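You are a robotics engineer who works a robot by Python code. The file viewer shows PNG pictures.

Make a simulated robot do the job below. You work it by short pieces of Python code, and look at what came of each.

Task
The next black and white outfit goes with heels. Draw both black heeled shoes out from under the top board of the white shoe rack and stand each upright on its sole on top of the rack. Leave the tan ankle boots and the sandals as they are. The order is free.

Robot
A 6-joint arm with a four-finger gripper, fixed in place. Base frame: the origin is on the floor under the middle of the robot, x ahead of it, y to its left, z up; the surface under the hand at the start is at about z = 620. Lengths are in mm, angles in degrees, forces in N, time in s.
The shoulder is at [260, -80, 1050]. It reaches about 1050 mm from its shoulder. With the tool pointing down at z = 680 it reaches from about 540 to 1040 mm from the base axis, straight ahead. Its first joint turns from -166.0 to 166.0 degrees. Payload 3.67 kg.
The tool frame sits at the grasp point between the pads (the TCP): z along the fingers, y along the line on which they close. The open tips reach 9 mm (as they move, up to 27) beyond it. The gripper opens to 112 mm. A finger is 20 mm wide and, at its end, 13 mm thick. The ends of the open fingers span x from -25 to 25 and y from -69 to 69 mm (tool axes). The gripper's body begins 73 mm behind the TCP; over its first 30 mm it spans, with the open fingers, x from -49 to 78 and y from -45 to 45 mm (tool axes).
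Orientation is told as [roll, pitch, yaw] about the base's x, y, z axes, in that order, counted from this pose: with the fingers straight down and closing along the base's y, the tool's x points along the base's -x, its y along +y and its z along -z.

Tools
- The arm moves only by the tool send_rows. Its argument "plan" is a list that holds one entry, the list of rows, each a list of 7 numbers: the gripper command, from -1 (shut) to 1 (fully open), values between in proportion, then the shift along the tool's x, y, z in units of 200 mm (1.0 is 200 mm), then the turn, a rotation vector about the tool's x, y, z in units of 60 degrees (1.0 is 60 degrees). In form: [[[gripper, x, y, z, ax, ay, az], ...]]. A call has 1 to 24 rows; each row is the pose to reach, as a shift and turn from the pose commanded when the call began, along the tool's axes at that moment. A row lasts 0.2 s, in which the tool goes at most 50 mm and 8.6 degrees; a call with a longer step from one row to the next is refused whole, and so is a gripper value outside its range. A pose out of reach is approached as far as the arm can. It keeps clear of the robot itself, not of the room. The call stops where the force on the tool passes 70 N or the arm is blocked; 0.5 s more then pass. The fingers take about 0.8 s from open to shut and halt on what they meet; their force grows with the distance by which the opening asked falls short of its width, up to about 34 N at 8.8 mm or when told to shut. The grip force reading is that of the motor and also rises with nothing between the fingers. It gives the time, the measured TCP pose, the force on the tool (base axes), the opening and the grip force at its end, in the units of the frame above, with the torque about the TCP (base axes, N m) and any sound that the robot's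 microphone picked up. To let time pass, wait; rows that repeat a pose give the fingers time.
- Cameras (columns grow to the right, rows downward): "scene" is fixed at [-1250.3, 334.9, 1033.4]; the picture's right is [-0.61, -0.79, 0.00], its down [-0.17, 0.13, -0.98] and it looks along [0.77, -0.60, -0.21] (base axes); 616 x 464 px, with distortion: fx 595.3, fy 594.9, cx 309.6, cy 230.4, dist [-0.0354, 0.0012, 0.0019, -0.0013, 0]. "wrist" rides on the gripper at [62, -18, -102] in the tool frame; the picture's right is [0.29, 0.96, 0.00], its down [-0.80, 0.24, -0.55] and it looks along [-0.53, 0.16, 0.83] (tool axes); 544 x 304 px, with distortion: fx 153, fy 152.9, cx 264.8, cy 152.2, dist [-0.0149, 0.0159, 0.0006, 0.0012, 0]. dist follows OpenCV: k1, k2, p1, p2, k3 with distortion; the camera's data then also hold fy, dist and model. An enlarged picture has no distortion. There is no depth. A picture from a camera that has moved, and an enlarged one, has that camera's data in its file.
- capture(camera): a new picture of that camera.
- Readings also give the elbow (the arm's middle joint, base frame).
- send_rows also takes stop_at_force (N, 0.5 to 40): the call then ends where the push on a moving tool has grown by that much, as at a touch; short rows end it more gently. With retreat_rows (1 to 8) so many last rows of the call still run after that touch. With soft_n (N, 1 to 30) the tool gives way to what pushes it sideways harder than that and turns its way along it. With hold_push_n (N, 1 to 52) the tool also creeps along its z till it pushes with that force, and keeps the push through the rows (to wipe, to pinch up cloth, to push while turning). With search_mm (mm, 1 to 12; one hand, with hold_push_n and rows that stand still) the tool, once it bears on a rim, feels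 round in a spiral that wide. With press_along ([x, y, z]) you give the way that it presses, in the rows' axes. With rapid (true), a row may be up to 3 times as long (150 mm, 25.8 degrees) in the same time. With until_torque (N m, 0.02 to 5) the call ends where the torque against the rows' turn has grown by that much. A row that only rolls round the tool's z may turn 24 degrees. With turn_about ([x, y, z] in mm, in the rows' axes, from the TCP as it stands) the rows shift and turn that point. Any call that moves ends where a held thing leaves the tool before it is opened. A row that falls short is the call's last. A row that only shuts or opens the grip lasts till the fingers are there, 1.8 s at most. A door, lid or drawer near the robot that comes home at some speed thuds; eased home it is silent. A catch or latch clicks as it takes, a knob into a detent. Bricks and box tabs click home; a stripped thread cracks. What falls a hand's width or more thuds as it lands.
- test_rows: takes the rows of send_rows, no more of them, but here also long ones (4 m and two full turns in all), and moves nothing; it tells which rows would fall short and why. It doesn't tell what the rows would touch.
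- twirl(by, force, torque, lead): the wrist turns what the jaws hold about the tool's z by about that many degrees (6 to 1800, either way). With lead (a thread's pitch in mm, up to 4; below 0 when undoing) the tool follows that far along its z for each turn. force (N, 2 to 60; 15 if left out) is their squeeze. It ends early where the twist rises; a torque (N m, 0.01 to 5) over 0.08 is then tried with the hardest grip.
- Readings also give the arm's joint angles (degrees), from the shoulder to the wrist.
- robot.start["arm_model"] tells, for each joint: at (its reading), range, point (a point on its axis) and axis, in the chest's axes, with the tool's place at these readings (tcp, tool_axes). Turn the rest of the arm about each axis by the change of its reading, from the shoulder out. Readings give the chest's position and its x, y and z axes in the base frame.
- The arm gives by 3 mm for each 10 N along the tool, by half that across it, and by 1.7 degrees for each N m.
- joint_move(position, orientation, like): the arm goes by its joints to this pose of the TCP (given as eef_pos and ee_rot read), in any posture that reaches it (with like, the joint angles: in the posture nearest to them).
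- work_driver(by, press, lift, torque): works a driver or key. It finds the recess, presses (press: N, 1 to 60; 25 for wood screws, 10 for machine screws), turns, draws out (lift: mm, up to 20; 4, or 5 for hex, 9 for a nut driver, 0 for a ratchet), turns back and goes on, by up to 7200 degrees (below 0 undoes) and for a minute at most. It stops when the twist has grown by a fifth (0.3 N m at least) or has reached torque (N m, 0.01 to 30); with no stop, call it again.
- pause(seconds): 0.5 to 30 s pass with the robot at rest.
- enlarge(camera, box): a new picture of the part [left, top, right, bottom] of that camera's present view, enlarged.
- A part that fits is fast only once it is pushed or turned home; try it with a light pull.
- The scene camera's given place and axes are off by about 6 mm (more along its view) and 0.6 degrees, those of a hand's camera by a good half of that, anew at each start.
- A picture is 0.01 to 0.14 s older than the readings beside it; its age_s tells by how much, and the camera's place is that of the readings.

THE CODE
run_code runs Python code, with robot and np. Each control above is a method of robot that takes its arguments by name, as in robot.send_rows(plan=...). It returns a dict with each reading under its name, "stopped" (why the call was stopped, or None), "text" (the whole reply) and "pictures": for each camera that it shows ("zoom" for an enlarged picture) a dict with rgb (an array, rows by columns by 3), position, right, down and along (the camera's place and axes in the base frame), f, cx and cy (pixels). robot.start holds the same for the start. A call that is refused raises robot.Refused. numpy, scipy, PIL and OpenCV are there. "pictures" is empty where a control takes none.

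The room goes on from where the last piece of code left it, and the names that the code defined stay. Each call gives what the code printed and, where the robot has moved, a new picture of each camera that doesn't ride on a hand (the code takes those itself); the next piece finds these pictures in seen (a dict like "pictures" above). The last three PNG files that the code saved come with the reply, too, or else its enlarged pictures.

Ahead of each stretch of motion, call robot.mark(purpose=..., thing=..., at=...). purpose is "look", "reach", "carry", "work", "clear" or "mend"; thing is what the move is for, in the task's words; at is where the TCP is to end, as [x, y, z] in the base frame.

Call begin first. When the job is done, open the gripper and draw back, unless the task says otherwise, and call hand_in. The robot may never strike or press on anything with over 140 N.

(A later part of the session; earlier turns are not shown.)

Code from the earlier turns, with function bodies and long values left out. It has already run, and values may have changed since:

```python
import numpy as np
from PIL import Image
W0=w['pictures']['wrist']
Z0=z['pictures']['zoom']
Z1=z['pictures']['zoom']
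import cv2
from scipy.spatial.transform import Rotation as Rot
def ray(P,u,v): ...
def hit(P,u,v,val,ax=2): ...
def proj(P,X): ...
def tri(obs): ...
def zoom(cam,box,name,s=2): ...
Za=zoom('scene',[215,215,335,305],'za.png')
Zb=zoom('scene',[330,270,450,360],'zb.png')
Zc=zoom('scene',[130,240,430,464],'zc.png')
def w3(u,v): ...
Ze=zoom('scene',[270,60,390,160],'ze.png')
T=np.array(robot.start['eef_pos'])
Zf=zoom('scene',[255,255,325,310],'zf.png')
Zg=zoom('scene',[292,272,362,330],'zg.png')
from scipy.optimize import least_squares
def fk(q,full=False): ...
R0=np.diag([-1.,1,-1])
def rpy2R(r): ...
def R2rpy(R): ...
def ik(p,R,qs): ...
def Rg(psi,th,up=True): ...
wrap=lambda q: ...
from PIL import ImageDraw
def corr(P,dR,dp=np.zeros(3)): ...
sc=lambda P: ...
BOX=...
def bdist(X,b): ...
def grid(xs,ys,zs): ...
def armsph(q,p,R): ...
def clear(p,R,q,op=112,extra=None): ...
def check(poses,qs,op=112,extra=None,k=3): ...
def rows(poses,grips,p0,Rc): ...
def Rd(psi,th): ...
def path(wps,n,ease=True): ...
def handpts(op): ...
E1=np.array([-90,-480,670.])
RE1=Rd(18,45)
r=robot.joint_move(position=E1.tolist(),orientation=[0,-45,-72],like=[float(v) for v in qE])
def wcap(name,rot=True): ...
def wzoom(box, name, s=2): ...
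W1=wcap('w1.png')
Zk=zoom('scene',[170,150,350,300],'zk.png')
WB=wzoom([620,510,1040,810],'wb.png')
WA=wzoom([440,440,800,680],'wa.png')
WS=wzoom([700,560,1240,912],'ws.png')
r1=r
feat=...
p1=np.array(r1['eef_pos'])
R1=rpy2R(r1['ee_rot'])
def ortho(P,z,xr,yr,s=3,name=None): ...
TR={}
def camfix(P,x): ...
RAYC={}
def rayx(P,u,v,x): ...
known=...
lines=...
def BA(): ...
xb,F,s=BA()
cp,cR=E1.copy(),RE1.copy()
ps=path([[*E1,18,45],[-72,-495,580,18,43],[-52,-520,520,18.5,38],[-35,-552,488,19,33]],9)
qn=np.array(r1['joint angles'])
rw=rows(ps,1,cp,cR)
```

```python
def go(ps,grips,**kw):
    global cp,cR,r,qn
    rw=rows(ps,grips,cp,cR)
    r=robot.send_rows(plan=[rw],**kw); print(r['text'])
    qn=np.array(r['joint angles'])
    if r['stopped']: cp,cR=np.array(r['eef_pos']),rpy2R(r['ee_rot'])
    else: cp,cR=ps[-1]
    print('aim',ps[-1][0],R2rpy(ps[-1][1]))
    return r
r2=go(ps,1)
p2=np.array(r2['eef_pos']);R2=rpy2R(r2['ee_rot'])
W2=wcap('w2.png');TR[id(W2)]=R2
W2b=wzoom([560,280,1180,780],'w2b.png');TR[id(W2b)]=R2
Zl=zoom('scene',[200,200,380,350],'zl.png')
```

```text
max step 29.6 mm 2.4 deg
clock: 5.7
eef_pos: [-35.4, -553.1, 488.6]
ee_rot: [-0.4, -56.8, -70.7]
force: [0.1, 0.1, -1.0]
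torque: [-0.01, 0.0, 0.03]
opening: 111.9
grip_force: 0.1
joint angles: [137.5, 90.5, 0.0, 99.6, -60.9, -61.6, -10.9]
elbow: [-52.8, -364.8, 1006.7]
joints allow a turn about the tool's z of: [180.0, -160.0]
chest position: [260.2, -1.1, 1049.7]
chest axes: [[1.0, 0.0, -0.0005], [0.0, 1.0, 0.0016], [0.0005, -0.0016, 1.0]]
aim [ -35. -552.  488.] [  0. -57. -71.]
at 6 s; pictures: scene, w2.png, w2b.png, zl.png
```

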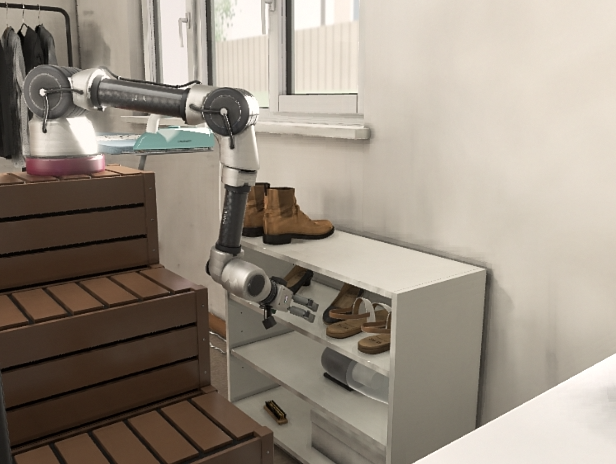

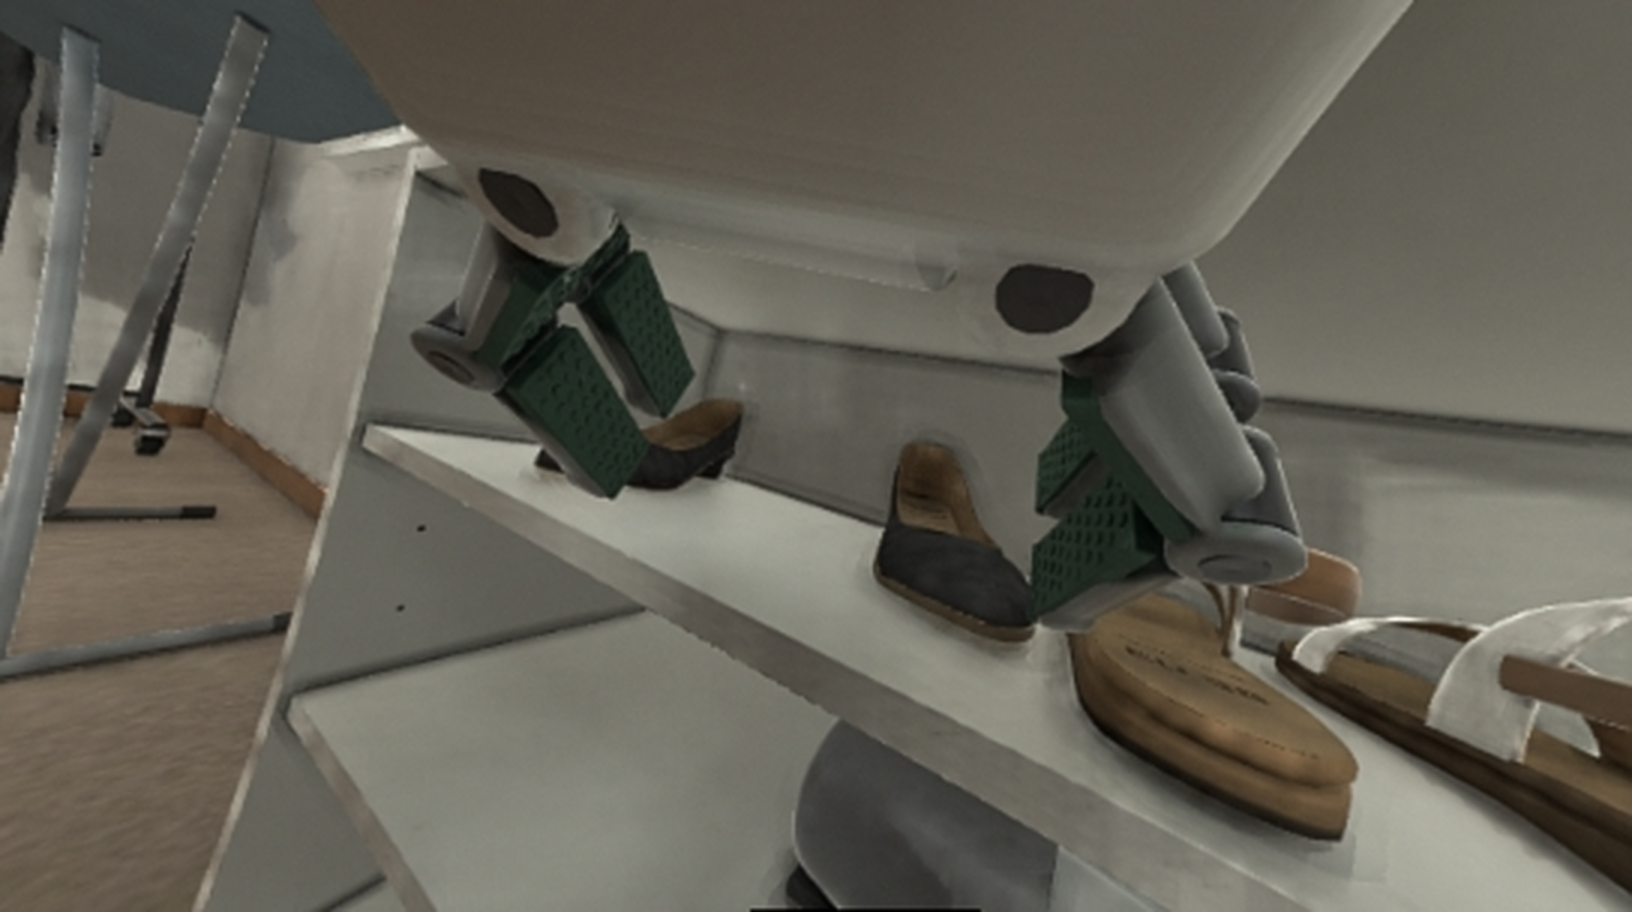

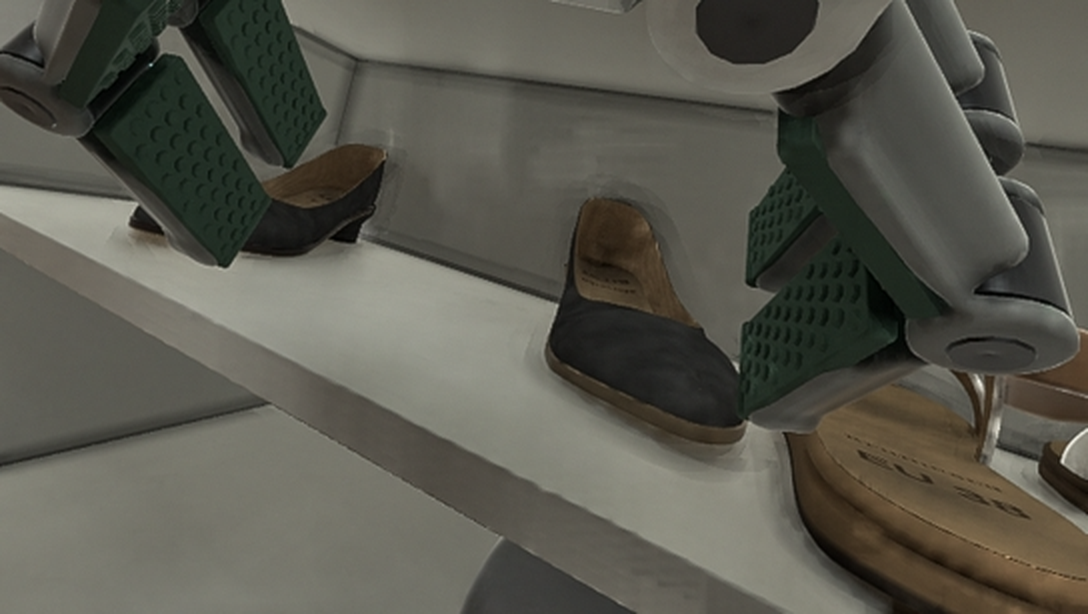

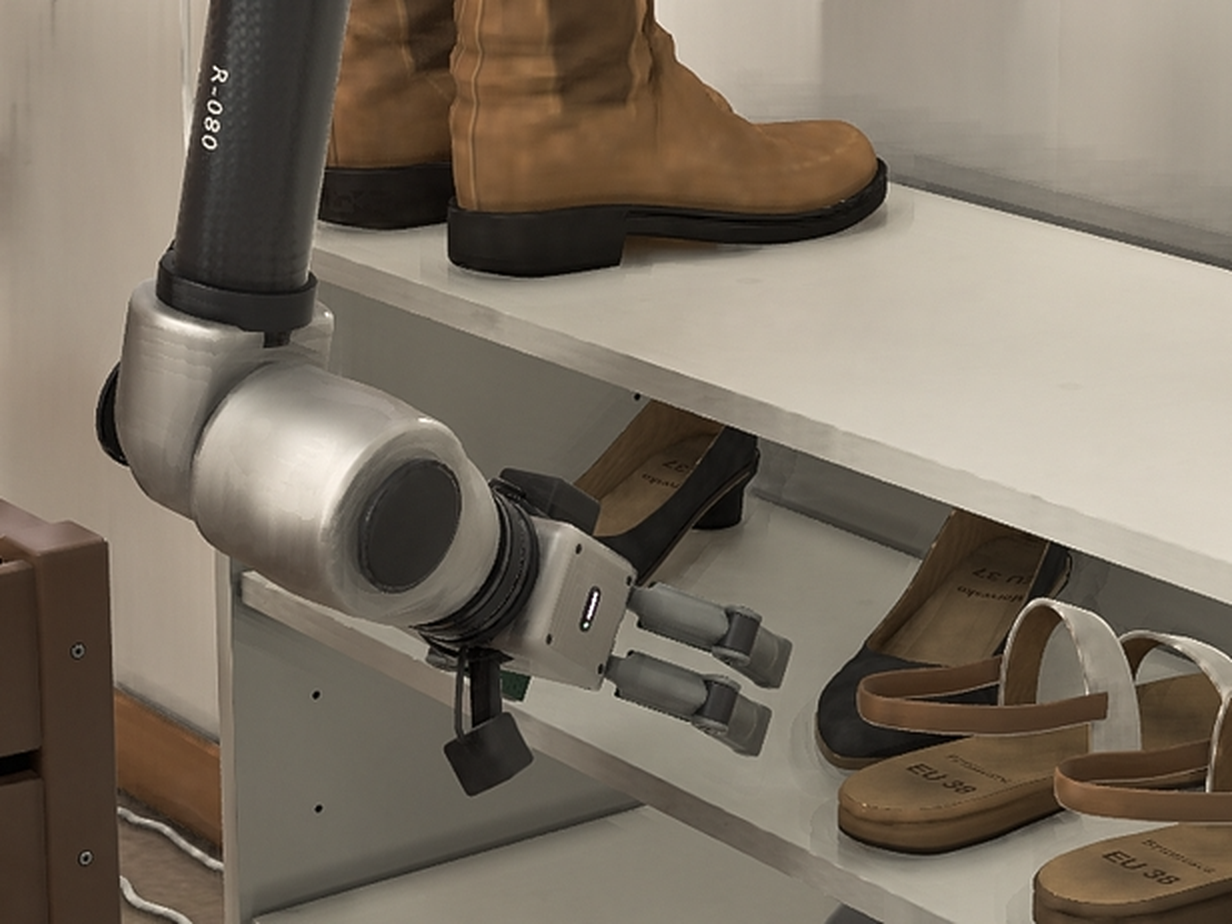

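```python
z=robot.enlarge(camera='scene',box=[210,160,500,380])['pictures']['zoom']
a=Image.fromarray(Z0['rgb']);b=Image.fromarray(z['rgb'])
im=Image.new('RGB',(1232,924));im.paste(a,(0,0));im.paste(b,(616,0))
z1=robot.enlarge(camera='scene',box=[250,250,370,340])['pictures']['zoom']
im.paste(Image.fromarray(Z1['rgb']),(0,462));im.paste(Image.fromarray(z1['rgb']),(616,462));im.save('cmp.png')
Zm=zoom('scene',[300,272,380,340],'zm.png')
W2c=wzoom([820,410,1120,680],'w2c.png');TR[id(W2c)]=R2
```

```text
at 6 s; pictures: cmp.png, zm.png, w2c.png
```

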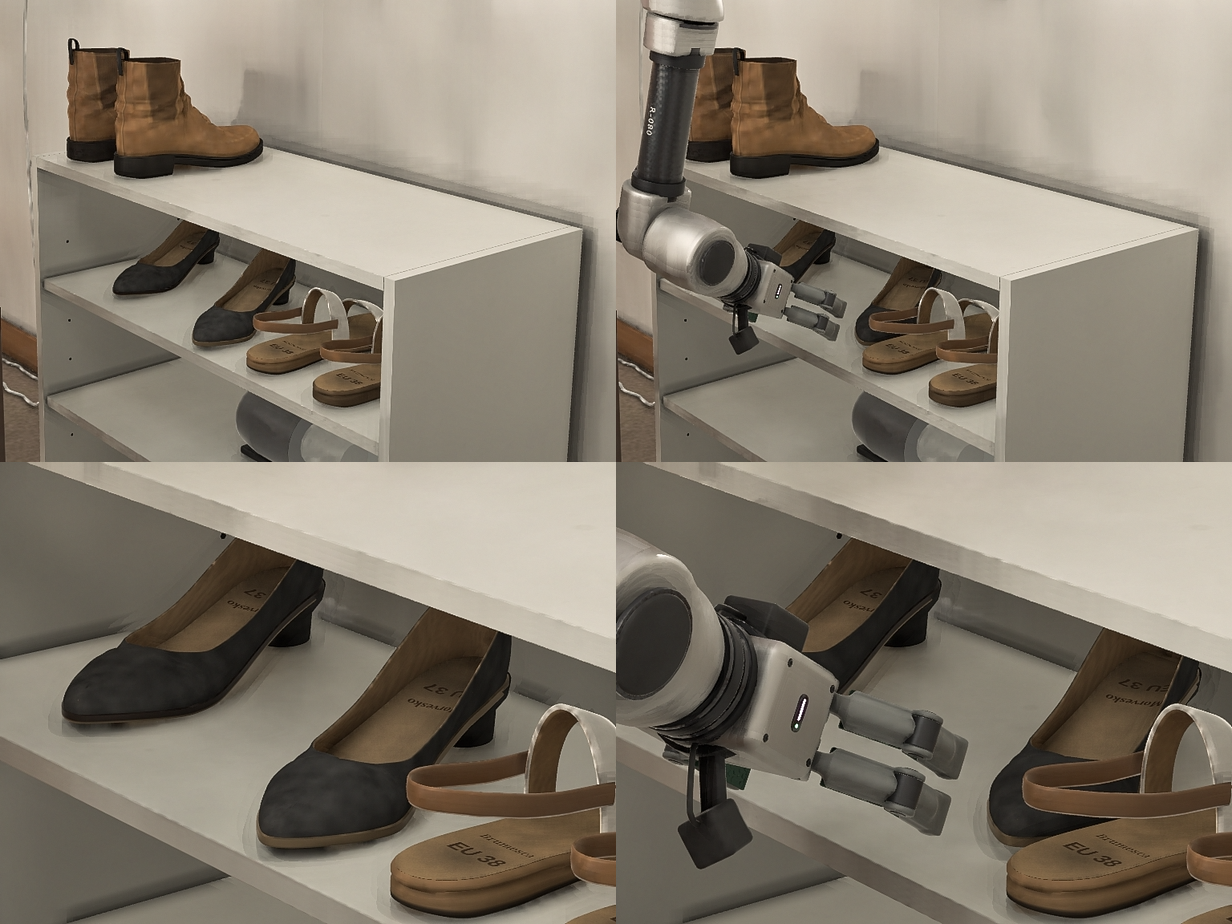

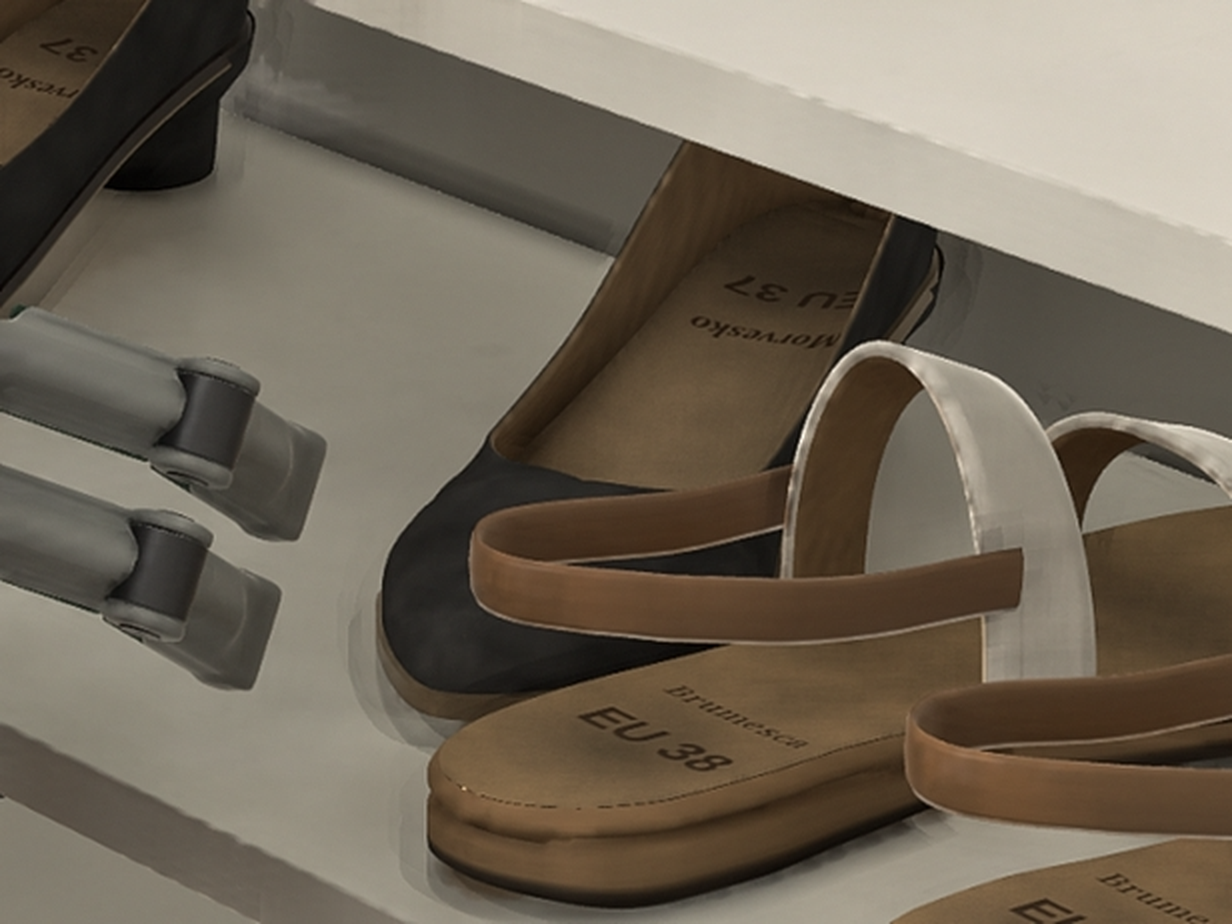

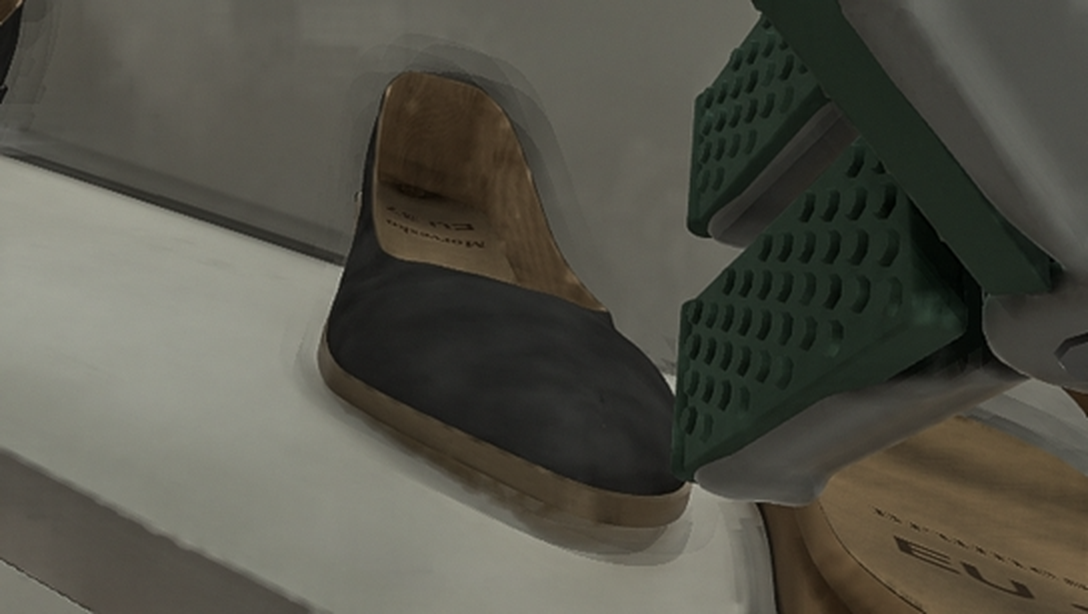

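```python
W2d=wzoom([260,380,700,760],'w2d.png');TR[id(W2d)]=R2
W2e=wzoom([960,520,1440,880],'w2e.png');TR[id(W2e)]=R2
W2f=wzoom([300,90,780,330],'w2f.png');TR[id(W2f)]=R2
```

```text
at 6 s; pictures: w2d.png, w2e.png, w2f.png
```

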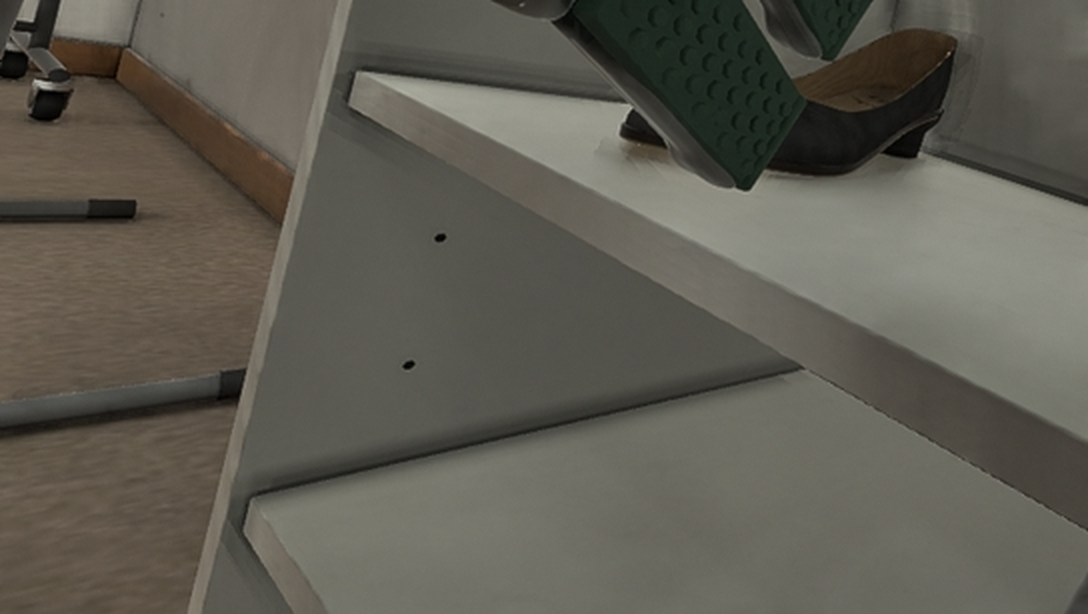

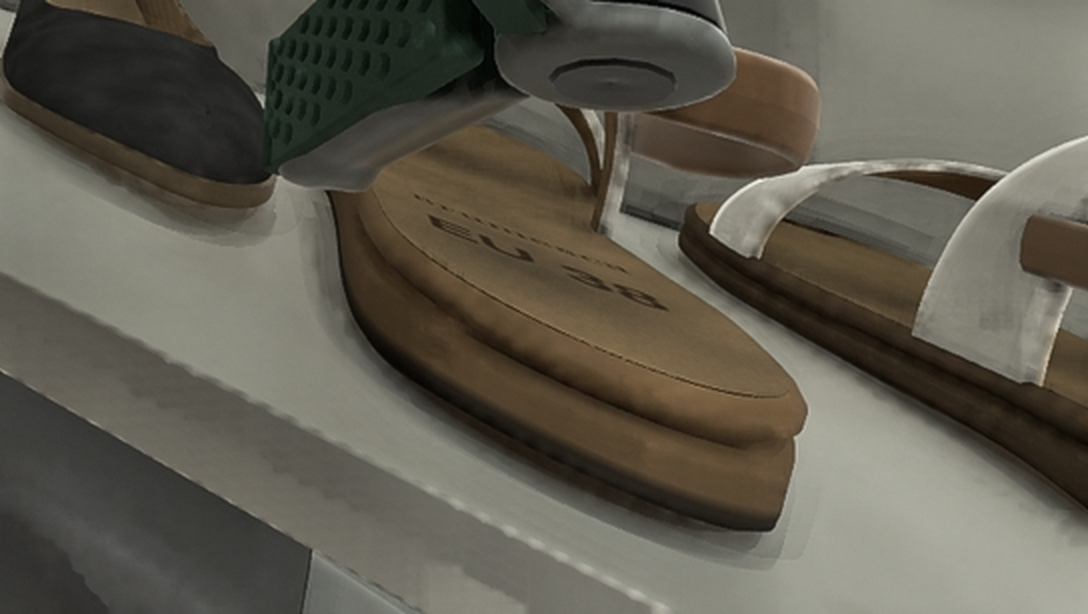

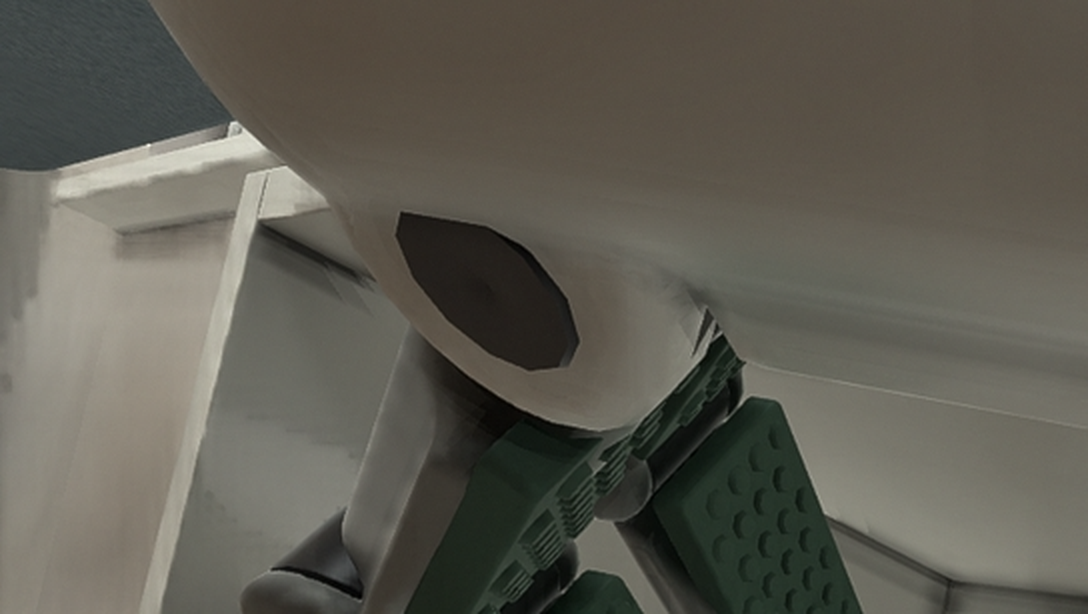

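```python
feat['shelf corner']+= [(W2d,357,72)]
feat['hole2']=[(W2d,440,238),(Zl,316,694),(WA,249,427)]
feat['hole3']=[(W2d,408,365),(Zl,318,808),(WA,245,552)]
feat['FL']+=[(W2f,247,174)]
feat['sandB']+=[(W2e,423,200),(Zm,680,692)]
feat['sand8']=[(W2e,640,297),(Zm,710,763)]
feat['N37']=[(Zm,757,287),(W2c,400,211)]
feat['No']=[(Zm,700,322),(W2c,391,221)]
feat['NM']=[(Zm,825,340),(W2c,477,245)]
lines['top']=[(W0,*w3(882,3)),(W0,*w3(800,290)),(Za,110,203),(Zb,634,226),(W2f,268,170),(WS,1085,288)]
lines['under']+=[(W2f,260,220)]
lines['shelf']+=[(W2d,357,72),(W2d,1086,440),(W2e,665,609),(W2e,2,276)]
xb,F,s=BA()
print(s.fun[-27:])
fx=lambda P:camfix(P,xb)
```

```text
cost 119.12602851872383 114
scene [ 5.97  3.58 -9.77 -0.37  0.07  0.04] wrist [ 2.3  -1.93 -3.86  0.3  -0.01 -0.14]
yf zt zu ys zs yaw [-566.01  616.38  603.09 -572.17  427.66   -0.06] [1.09 0.91 0.87 1.45 1.04 0.18]
shelf corner [ 333.4 -572.6  427.1] [2.9 1.8 1.1]
hole [ 339.9 -618.1  477.3] [10.3  5.8  4.2]
B37 [  42.  -763.1  463.1] [2.5 2.9 1.8]
Bo [  39.5 -742.1  461.2] [2.5 2.8 1.8]
A37 [ 256.6 -793.1  464.3] [6.5 5.7 3.2]
Ao [ 254.3 -772.5  462.4] [6.7 5.7 3.3]
sandB [-123.  -657.6  448.1] [1.2 1.5 1.1]
Bthroat [ -16.9 -644.5  463.9] [2.  2.3 1.8]
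Amark [ 204.2 -624.2  449.2] [5.5 3.9 3.1]
FL [ 350.1 -564.8  618.3] [4.2 2.4 2.2]
low [-377.3 -251.4  396.9] [3.1 3.  3.4]
mid [-125.8 -251.1  625.1] [3.  2.9 3. ]
hole2 [ 334.2 -615.1  351.7] [4.1 2.3 2. ]
hole3 [ 334.8 -615.8  287.8] [4.1 2.3 2.4]
sand8 [-155.6 -636.9  448.6] [1.4 1.7 1.1]
N37 [  22.9 -807.8  462.8] [1.8 2.7 1.2]
No [  18.5 -787.1  460.2] [1.8 2.6 1.2]
NM [  -9.  -799.3  460.3] [1.6 2.5 1.2]
[-1.1  1.3 -1.2 -2.5 -0.7  4.2  0.5 -1.  -0.8 -1.2 -1.5  3.4  0.7  1.5
  1.4 -0.8  0.1 -0.1  0.5 -0.5  0.5 -1.2 -1.4 -0.6 -0.5 -0.1  1.1]
at 6 s; pictures: none, as the robot has not moved
```

```python
zs=427.5
WBf=fx(WB);Zgf=fx(Zg);W2cf=fx(W2c);Zmf=fx(Zm)
print('mark',tri([(WBf,445,455),(Zgf,290,715)]))
old={'37':F['B37'],'o':F['Bo'],'M':hit(WBf,557,184,461),'mark':tri([(WBf,445,455),(Zgf,290,715)])[0]}
print(old)
# sole top edge in the old hand view, heights guessed with toe spring
outl=[(362,358,6),(362,400,6),(373,450,8),(388,492,10),(405,520,12),(428,527,13),(462,522,12),(495,502,10),(530,470,8),(558,437,6),(570,410,6),(570,370,8)]
OL=np.array([hit(WBf,u,v,zs+h) for u,v,h in outl])
rim=[(424,262,36),(432,283,36),(455,305,36),(485,319,36),(530,325,36),(560,315,36),(570,295,38)]
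RM=np.array([hit(WBf,u,v,zs+h) for u,v,h in rim])
def tf(X,t,c=np.array([-10,-650,0])):
    return Rot.from_euler('z',t[2],degrees=True).apply(np.array(X)-c)+c+[t[0],t[1],0]
obs=[('37',Zmf,757,287),('37',W2cf,400,211),('o',Zmf,700,322),('o',W2cf,391,221),('M',Zmf,825,340),('M',W2cf,477,245),('mark',W2cf,602,397)]
def res(t):
    o=[]
    for n,P,u,v in obs:
        a,d=ray(P,u,v);o+=list(np.cross(tf(old[n],t)-a,d))
    return o
sN=least_squares(res,[0,0,0]);tN=sN.x;print(tN,sN.fun)
def overlay(P,sets,name):
    im=Image.fromarray(np.array(P['rgb']))
    if abs(im.width-616)<2 and P['f']>700: im=im.resize((im.width*2,im.height*2),Image.LANCZOS)
    d=ImageDraw.Draw(im)
    for X,c in sets:
        for u,v in proj(P,X): d.ellipse([u-3,v-3,u+3,v+3],outline=c,fill=c)
    im.save(name)
overlay(Zgf,[(OL,'red'),(RM,'cyan')],'ov1.png')
overlay(W2cf,[(tf(OL,tN),'red'),(tf(RM,tN),'cyan')],'ov2.png')
overlay(Zmf,[(tf(OL,tN),'red'),(tf(RM,tN),'cyan')],'ov3.png')
print(OL,tf(OL,tN))
```

```text
mark (array([ -37. , -595.9,  453.3]), [np.float64(0.48501513644458466), np.float64(0.48501513644479827)])
{'37': array([  42. , -763.1,  463.1]), 'o': array([  39.5, -742.1,  461.2]), 'M': array([  12.8, -753. ,  461. ]), 'mark': array([ -37. , -595.9,  453.3])}
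[-32.  -49.3   6.1] [-0.3 -0.2 -0.3  0.1 -0.   0.7  0.2  0.3 -0.2  0.7  0.2  0.9  0.1  0.3
 -0.3  1.1  0.3 -0.8  0.4  0.  -0. ]
[[  22.  -628.5  433.5]
 [   8.4 -613.3  433.5]
 [  -9.7 -597.9  435.5]
 [ -24.8 -587.2  437.5]
 [ -35.9 -581.5  439.5]
 [ -43.2 -583.5  440.5]
 [ -49.8 -592.6  439.5]
 [ -53.1 -607.3  437.5]
 [ -54.7 -627.7  435.5]
 [ -54.4 -648.8  433.5]
 [ -51.6 -663.1  433.5]
 [ -42.2 -678.9  435.5]] [[ -12.5 -674.6  433.5]
 [ -27.5 -660.8  433.5]
 [ -47.2 -647.4  435.5]
 [ -63.3 -638.4  437.5]
 [ -75.1 -634.   439.5]
 [ -82.  -636.7  440.5]
 [ -87.7 -646.5  439.5]
 [ -89.4 -661.5  437.5]
 [ -88.8 -681.9  435.5]
 [ -86.2 -702.9  433.5]
 [ -81.9 -716.8  433.5]
 [ -71.  -731.5  435.5]]
at 6 s; pictures: ov1.png, ov2.png, ov3.png
```

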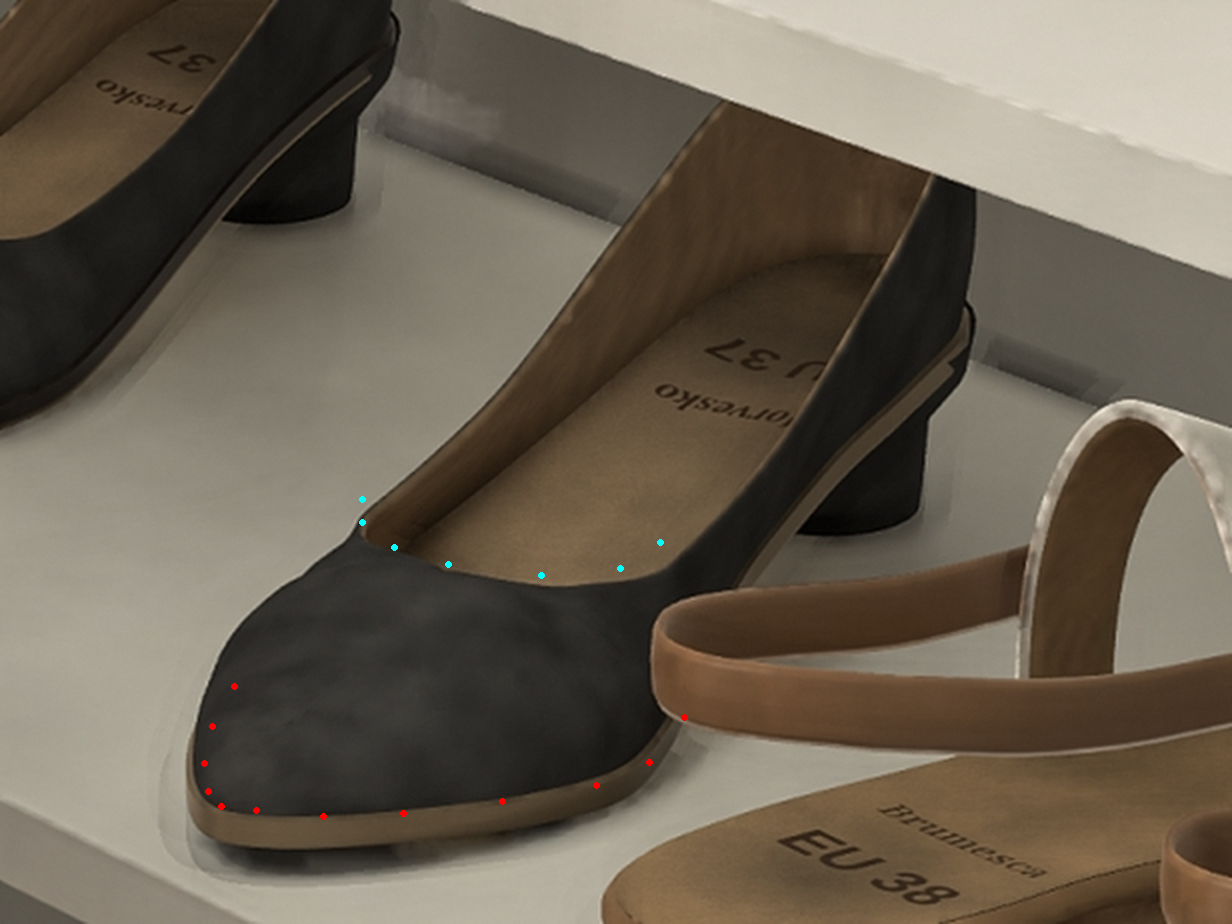

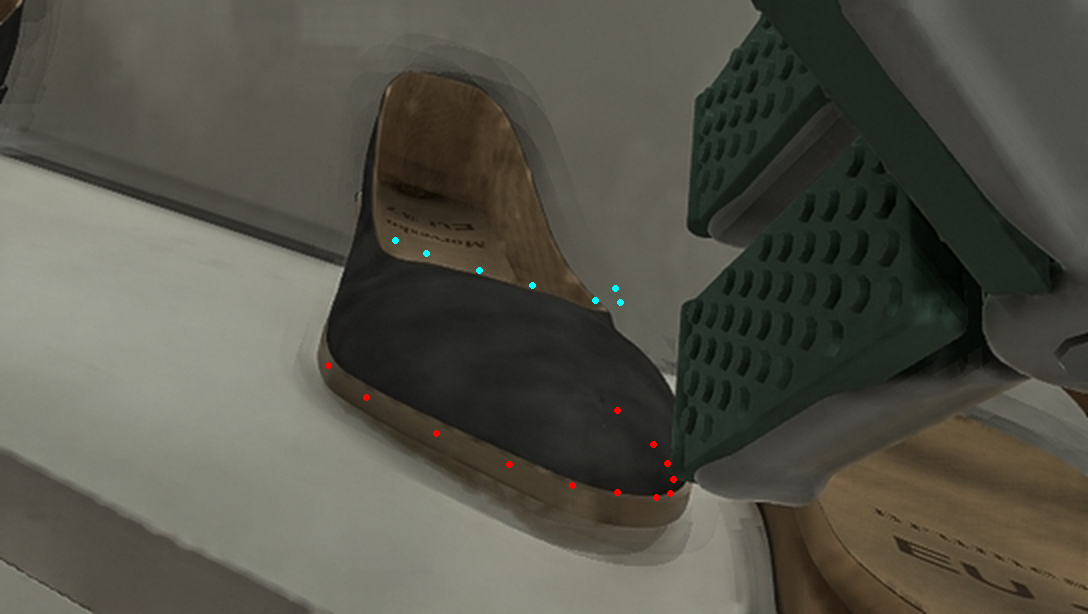

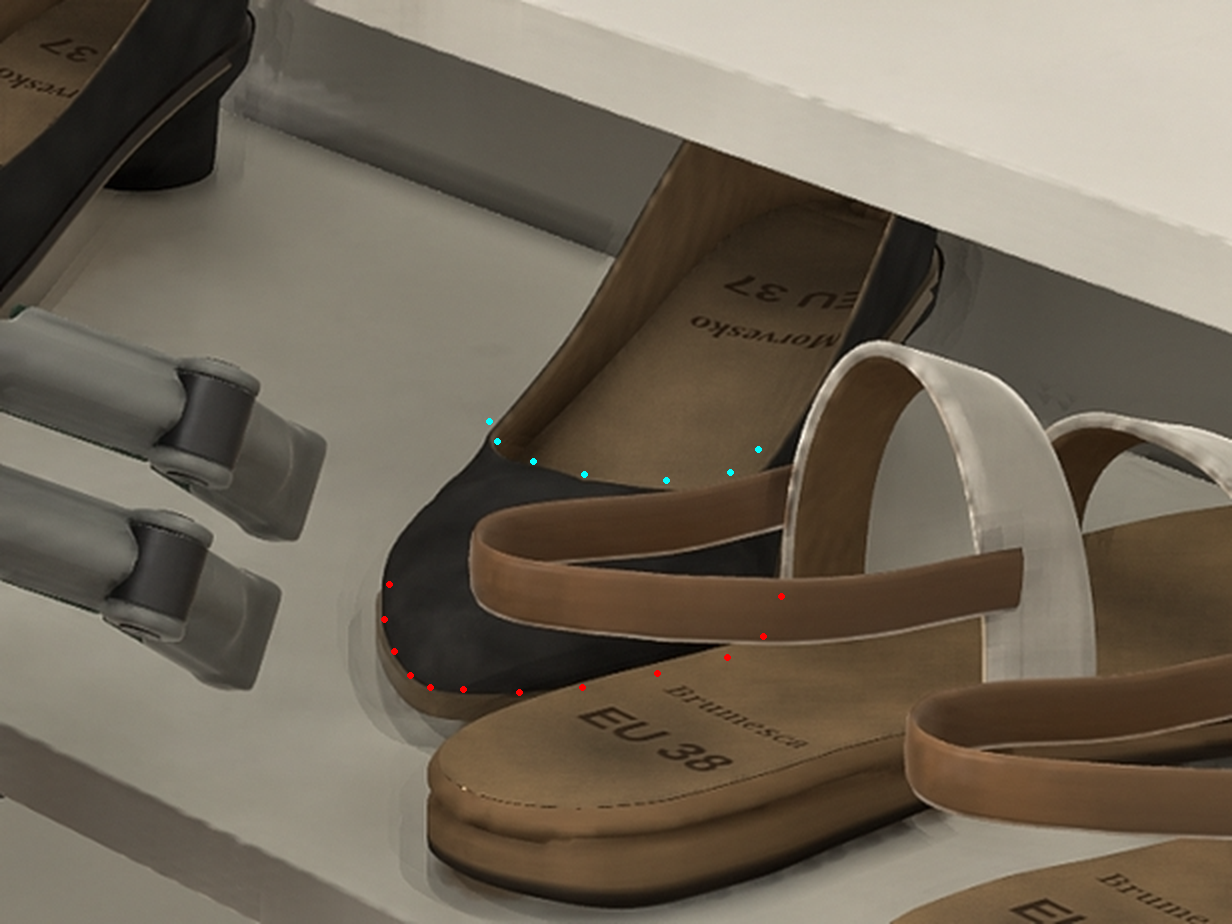

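```python
WSf=fx(WS);W2ef=fx(W2e)
print('strap attach top',tri([(WSf,639,264),(Zmf,1022,549)]))
print('ankle strap right foot',tri([(WSf,608,334),(W2ef,597,232)]))
for z in (480,490,500):
    print(z,'hand',[hit(WSf,u,v,z)[:2].round(0) for u,v in [(480,215),(463,265),(457,310),(470,355),(500,385),(545,400),(590,390),(615,355)]])
    print(z,'scene',[hit(Zmf,u,v,z)[:2].round(0) for u,v in [(785,468),(680,492),(560,505),(490,518),(475,540),(520,562),(650,577),(850,575),(1020,549)]])
print('sole left edge top',[hit(WSf,u,v,447)[:2].round(0) for u,v in [(448,325),(425,375),(408,430),(415,490),(450,535),(500,555)]])
print('sole left edge bottom',[hit(WSf,u,v,430)[:2].round(0) for u,v in [(445,325),(420,378),(400,440),(402,495),(440,555),(500,582)]])
print('bottom from near',[hit(W2ef,u,v,428)[:2].round(0) for u,v in [(330,195),(338,250),(350,310),(400,375),(480,430),(600,490),(700,522)]])
im=ortho(WSf,447,(-220,60),(-800,-540),4);d=ImageDraw.Draw(im)
for X in tf(OL,tN): u,v=(60-X[0])*4,(X[1]+800)*4;d.ellipse([u-4,v-4,u+4,v+4],fill='cyan')
im.save('o1.png')
```

```text
strap attach top (array([-169. , -704.9,  480.4]), [np.float64(0.029518183332583974), np.float64(0.029518183332444818)])
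ankle strap right foot (array([-166.2, -703.1,  445.9]), [np.float64(1.0349180452170539), np.float64(1.0349180452169988)])
480 hand [array([-108., -683.]), array([-111., -651.]), array([-116., -628.]), array([-126., -614.]), array([-138., -610.]), array([-151., -615.]), array([-163., -629.]), array([-168., -650.])]
480 scene [array([-105., -700.]), array([-103., -674.]), array([ -95., -650.]), array([ -92., -634.]), array([-100., -624.]), array([-115., -623.]), array([-136., -638.]), array([-159., -669.]), array([-168., -705.])]
490 hand [array([-109., -669.]), array([-113., -638.]), array([-118., -617.]), array([-127., -603.]), array([-138., -599.]), array([-151., -603.]), array([-162., -617.]), array([-167., -637.])]
490 scene [array([-126., -681.]), array([-124., -655.]), array([-116., -632.]), array([-114., -616.]), array([-121., -606.]), array([-136., -605.]), array([-157., -620.]), array([-179., -651.]), array([-188., -686.])]
500 hand [array([-111., -655.]), array([-114., -625.]), array([-119., -605.]), array([-128., -592.]), array([-139., -588.]), array([-151., -592.]), array([-162., -605.]), array([-166., -625.])]
500 scene [array([-147., -662.]), array([-145., -637.]), array([-137., -614.]), array([-135., -598.]), array([-142., -588.]), array([-156., -588.]), array([-177., -602.]), array([-199., -632.]), array([-208., -667.])]
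sole left edge top [array([-111., -657.]), array([-112., -630.]), array([-115., -606.]), array([-125., -589.]), array([-139., -584.]), array([-153., -588.])]
sole left edge bottom [array([-108., -676.]), array([-109., -644.]), array([-113., -616.]), array([-121., -599.]), array([-138., -590.]), array([-156., -595.])]
bottom from near [array([-107., -717.]), array([-109., -665.]), array([-112., -628.]), array([-119., -607.]), array([-130., -600.]), array([-145., -599.]), array([-158., -604.])]
at 6 s; pictures: o1.png
```

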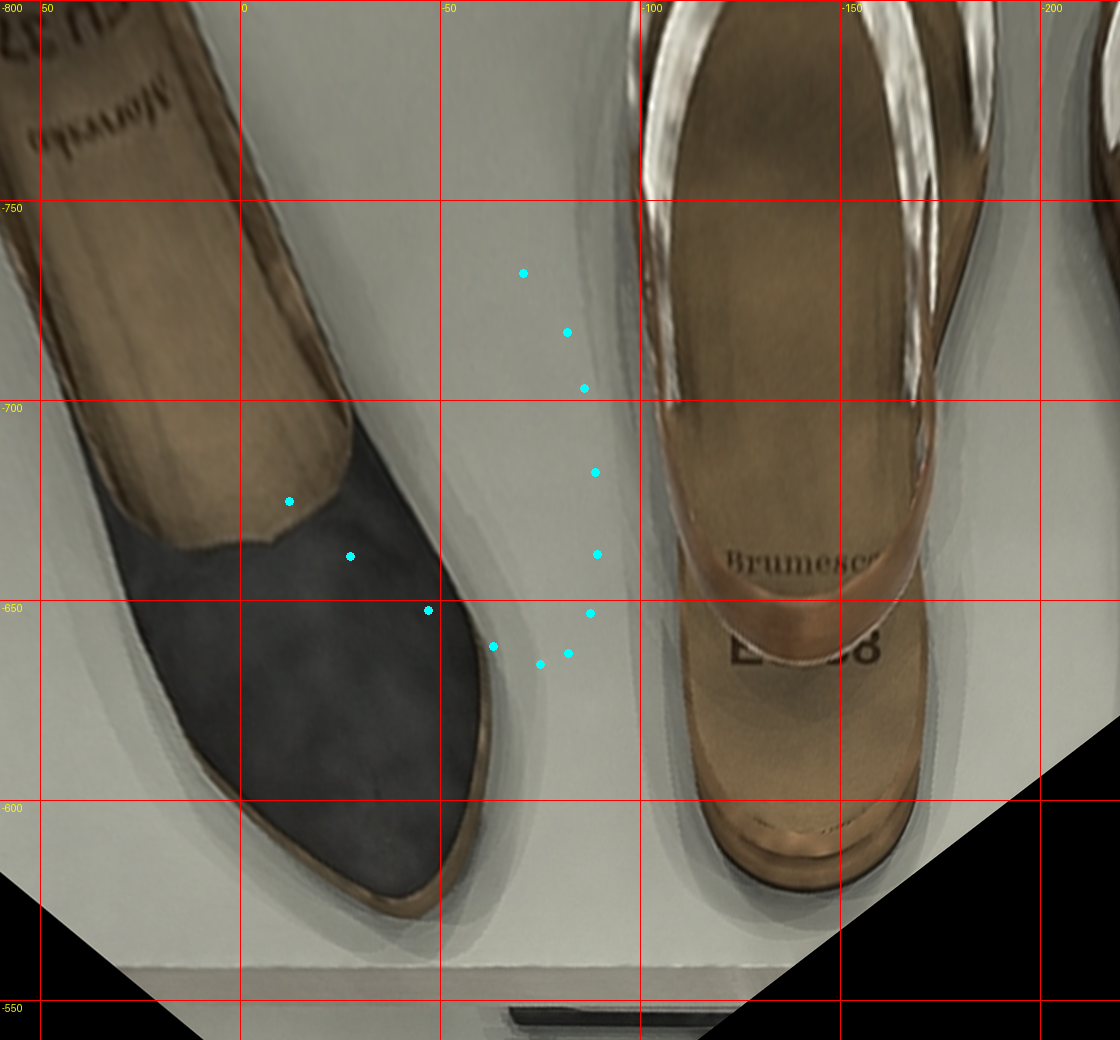

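```python
BOX['top']=([-400,-880,601],[350,-563,619]);BOX['shelf']=([-380,-875,412],[334,-570,427.5]);BOX['sandals']=([-370,-850,425],[-109,-598,520])
robot.mark(purpose='reach',thing='black heeled shoe next to the sandals',at=[-36,-664,458.5])
ps=path([[-35,-552,488,19,33],[-34,-590,467,6,31],[-36,-626,459,0,30]],6)
check(ps,qn)
r3=go(ps,1)
p3=np.array(r3['eef_pos']);R3=rpy2R(r3['ee_rot'])
W3=wcap('w3.png');TR[id(W3)]=R3
W3b=wzoom([760,380,1300,720],'w3b.png');TR[id(W3b)]=R3
Zn=zoom('scene',[280,265,380,345],'zn.png')
```

```text
0 [ -35. -556.  484.] [136.  92.  99. -57. -63. -10.] e0 fing/sandals:14 fing/shelf:30 under/top:50
1 [ -34. -568.  476.] [133.  93.  98. -51. -65. -10.] e0 fing/sandals:12 fing/shelf:23 under/top:52
2 [ -34. -583.  470.] [130.  94.  96. -44. -66.  -8.] e0 fing/sandals:8 fing/shelf:16 under/top:51
3 [ -34. -599.  464.] [127.  96.  94. -38. -66.  -7.] e0 fing/sandals:6 fing/shelf:11 under/top:49
4 [ -35. -617.  461.] [125.  96.  91. -34. -66.  -5.] e0 fing/sandals:-3 fing/shelf:7 body/sandals:44
5 [ -36. -626.  459.] [123.  97.  90. -32. -66.  -4.] e0 fing/sandals:-3 fing/shelf:5 body/sandals:39
max step 17.8 mm 4.6 deg
clock: 7.2
eef_pos: [-35.3, -625.8, 458.9]
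ee_rot: [-0.1, -60.2, -89.9]
force: [0.7, 0.2, -0.4]
torque: [-0.03, -0.01, 0.02]
opening: 111.9
grip_force: 0.0
joint angles: [123.6, 96.7, 0.0, 90.3, -31.8, -66.0, -4.2]
elbow: [27.5, -429.5, 959.0]
joints allow a turn about the tool's z of: [170.0, -160.0]
chest position: [260.5, -1.9, 1049.0]
chest axes: [[1.0, 0.0, -0.0006], [0.0, 1.0, 0.0019], [0.0006, -0.0019, 1.0]]
aim [ -36. -626.  459.] [  0. -60. -90.]
at 7 s; pictures: scene, w3.png, w3b.png, zn.png
```

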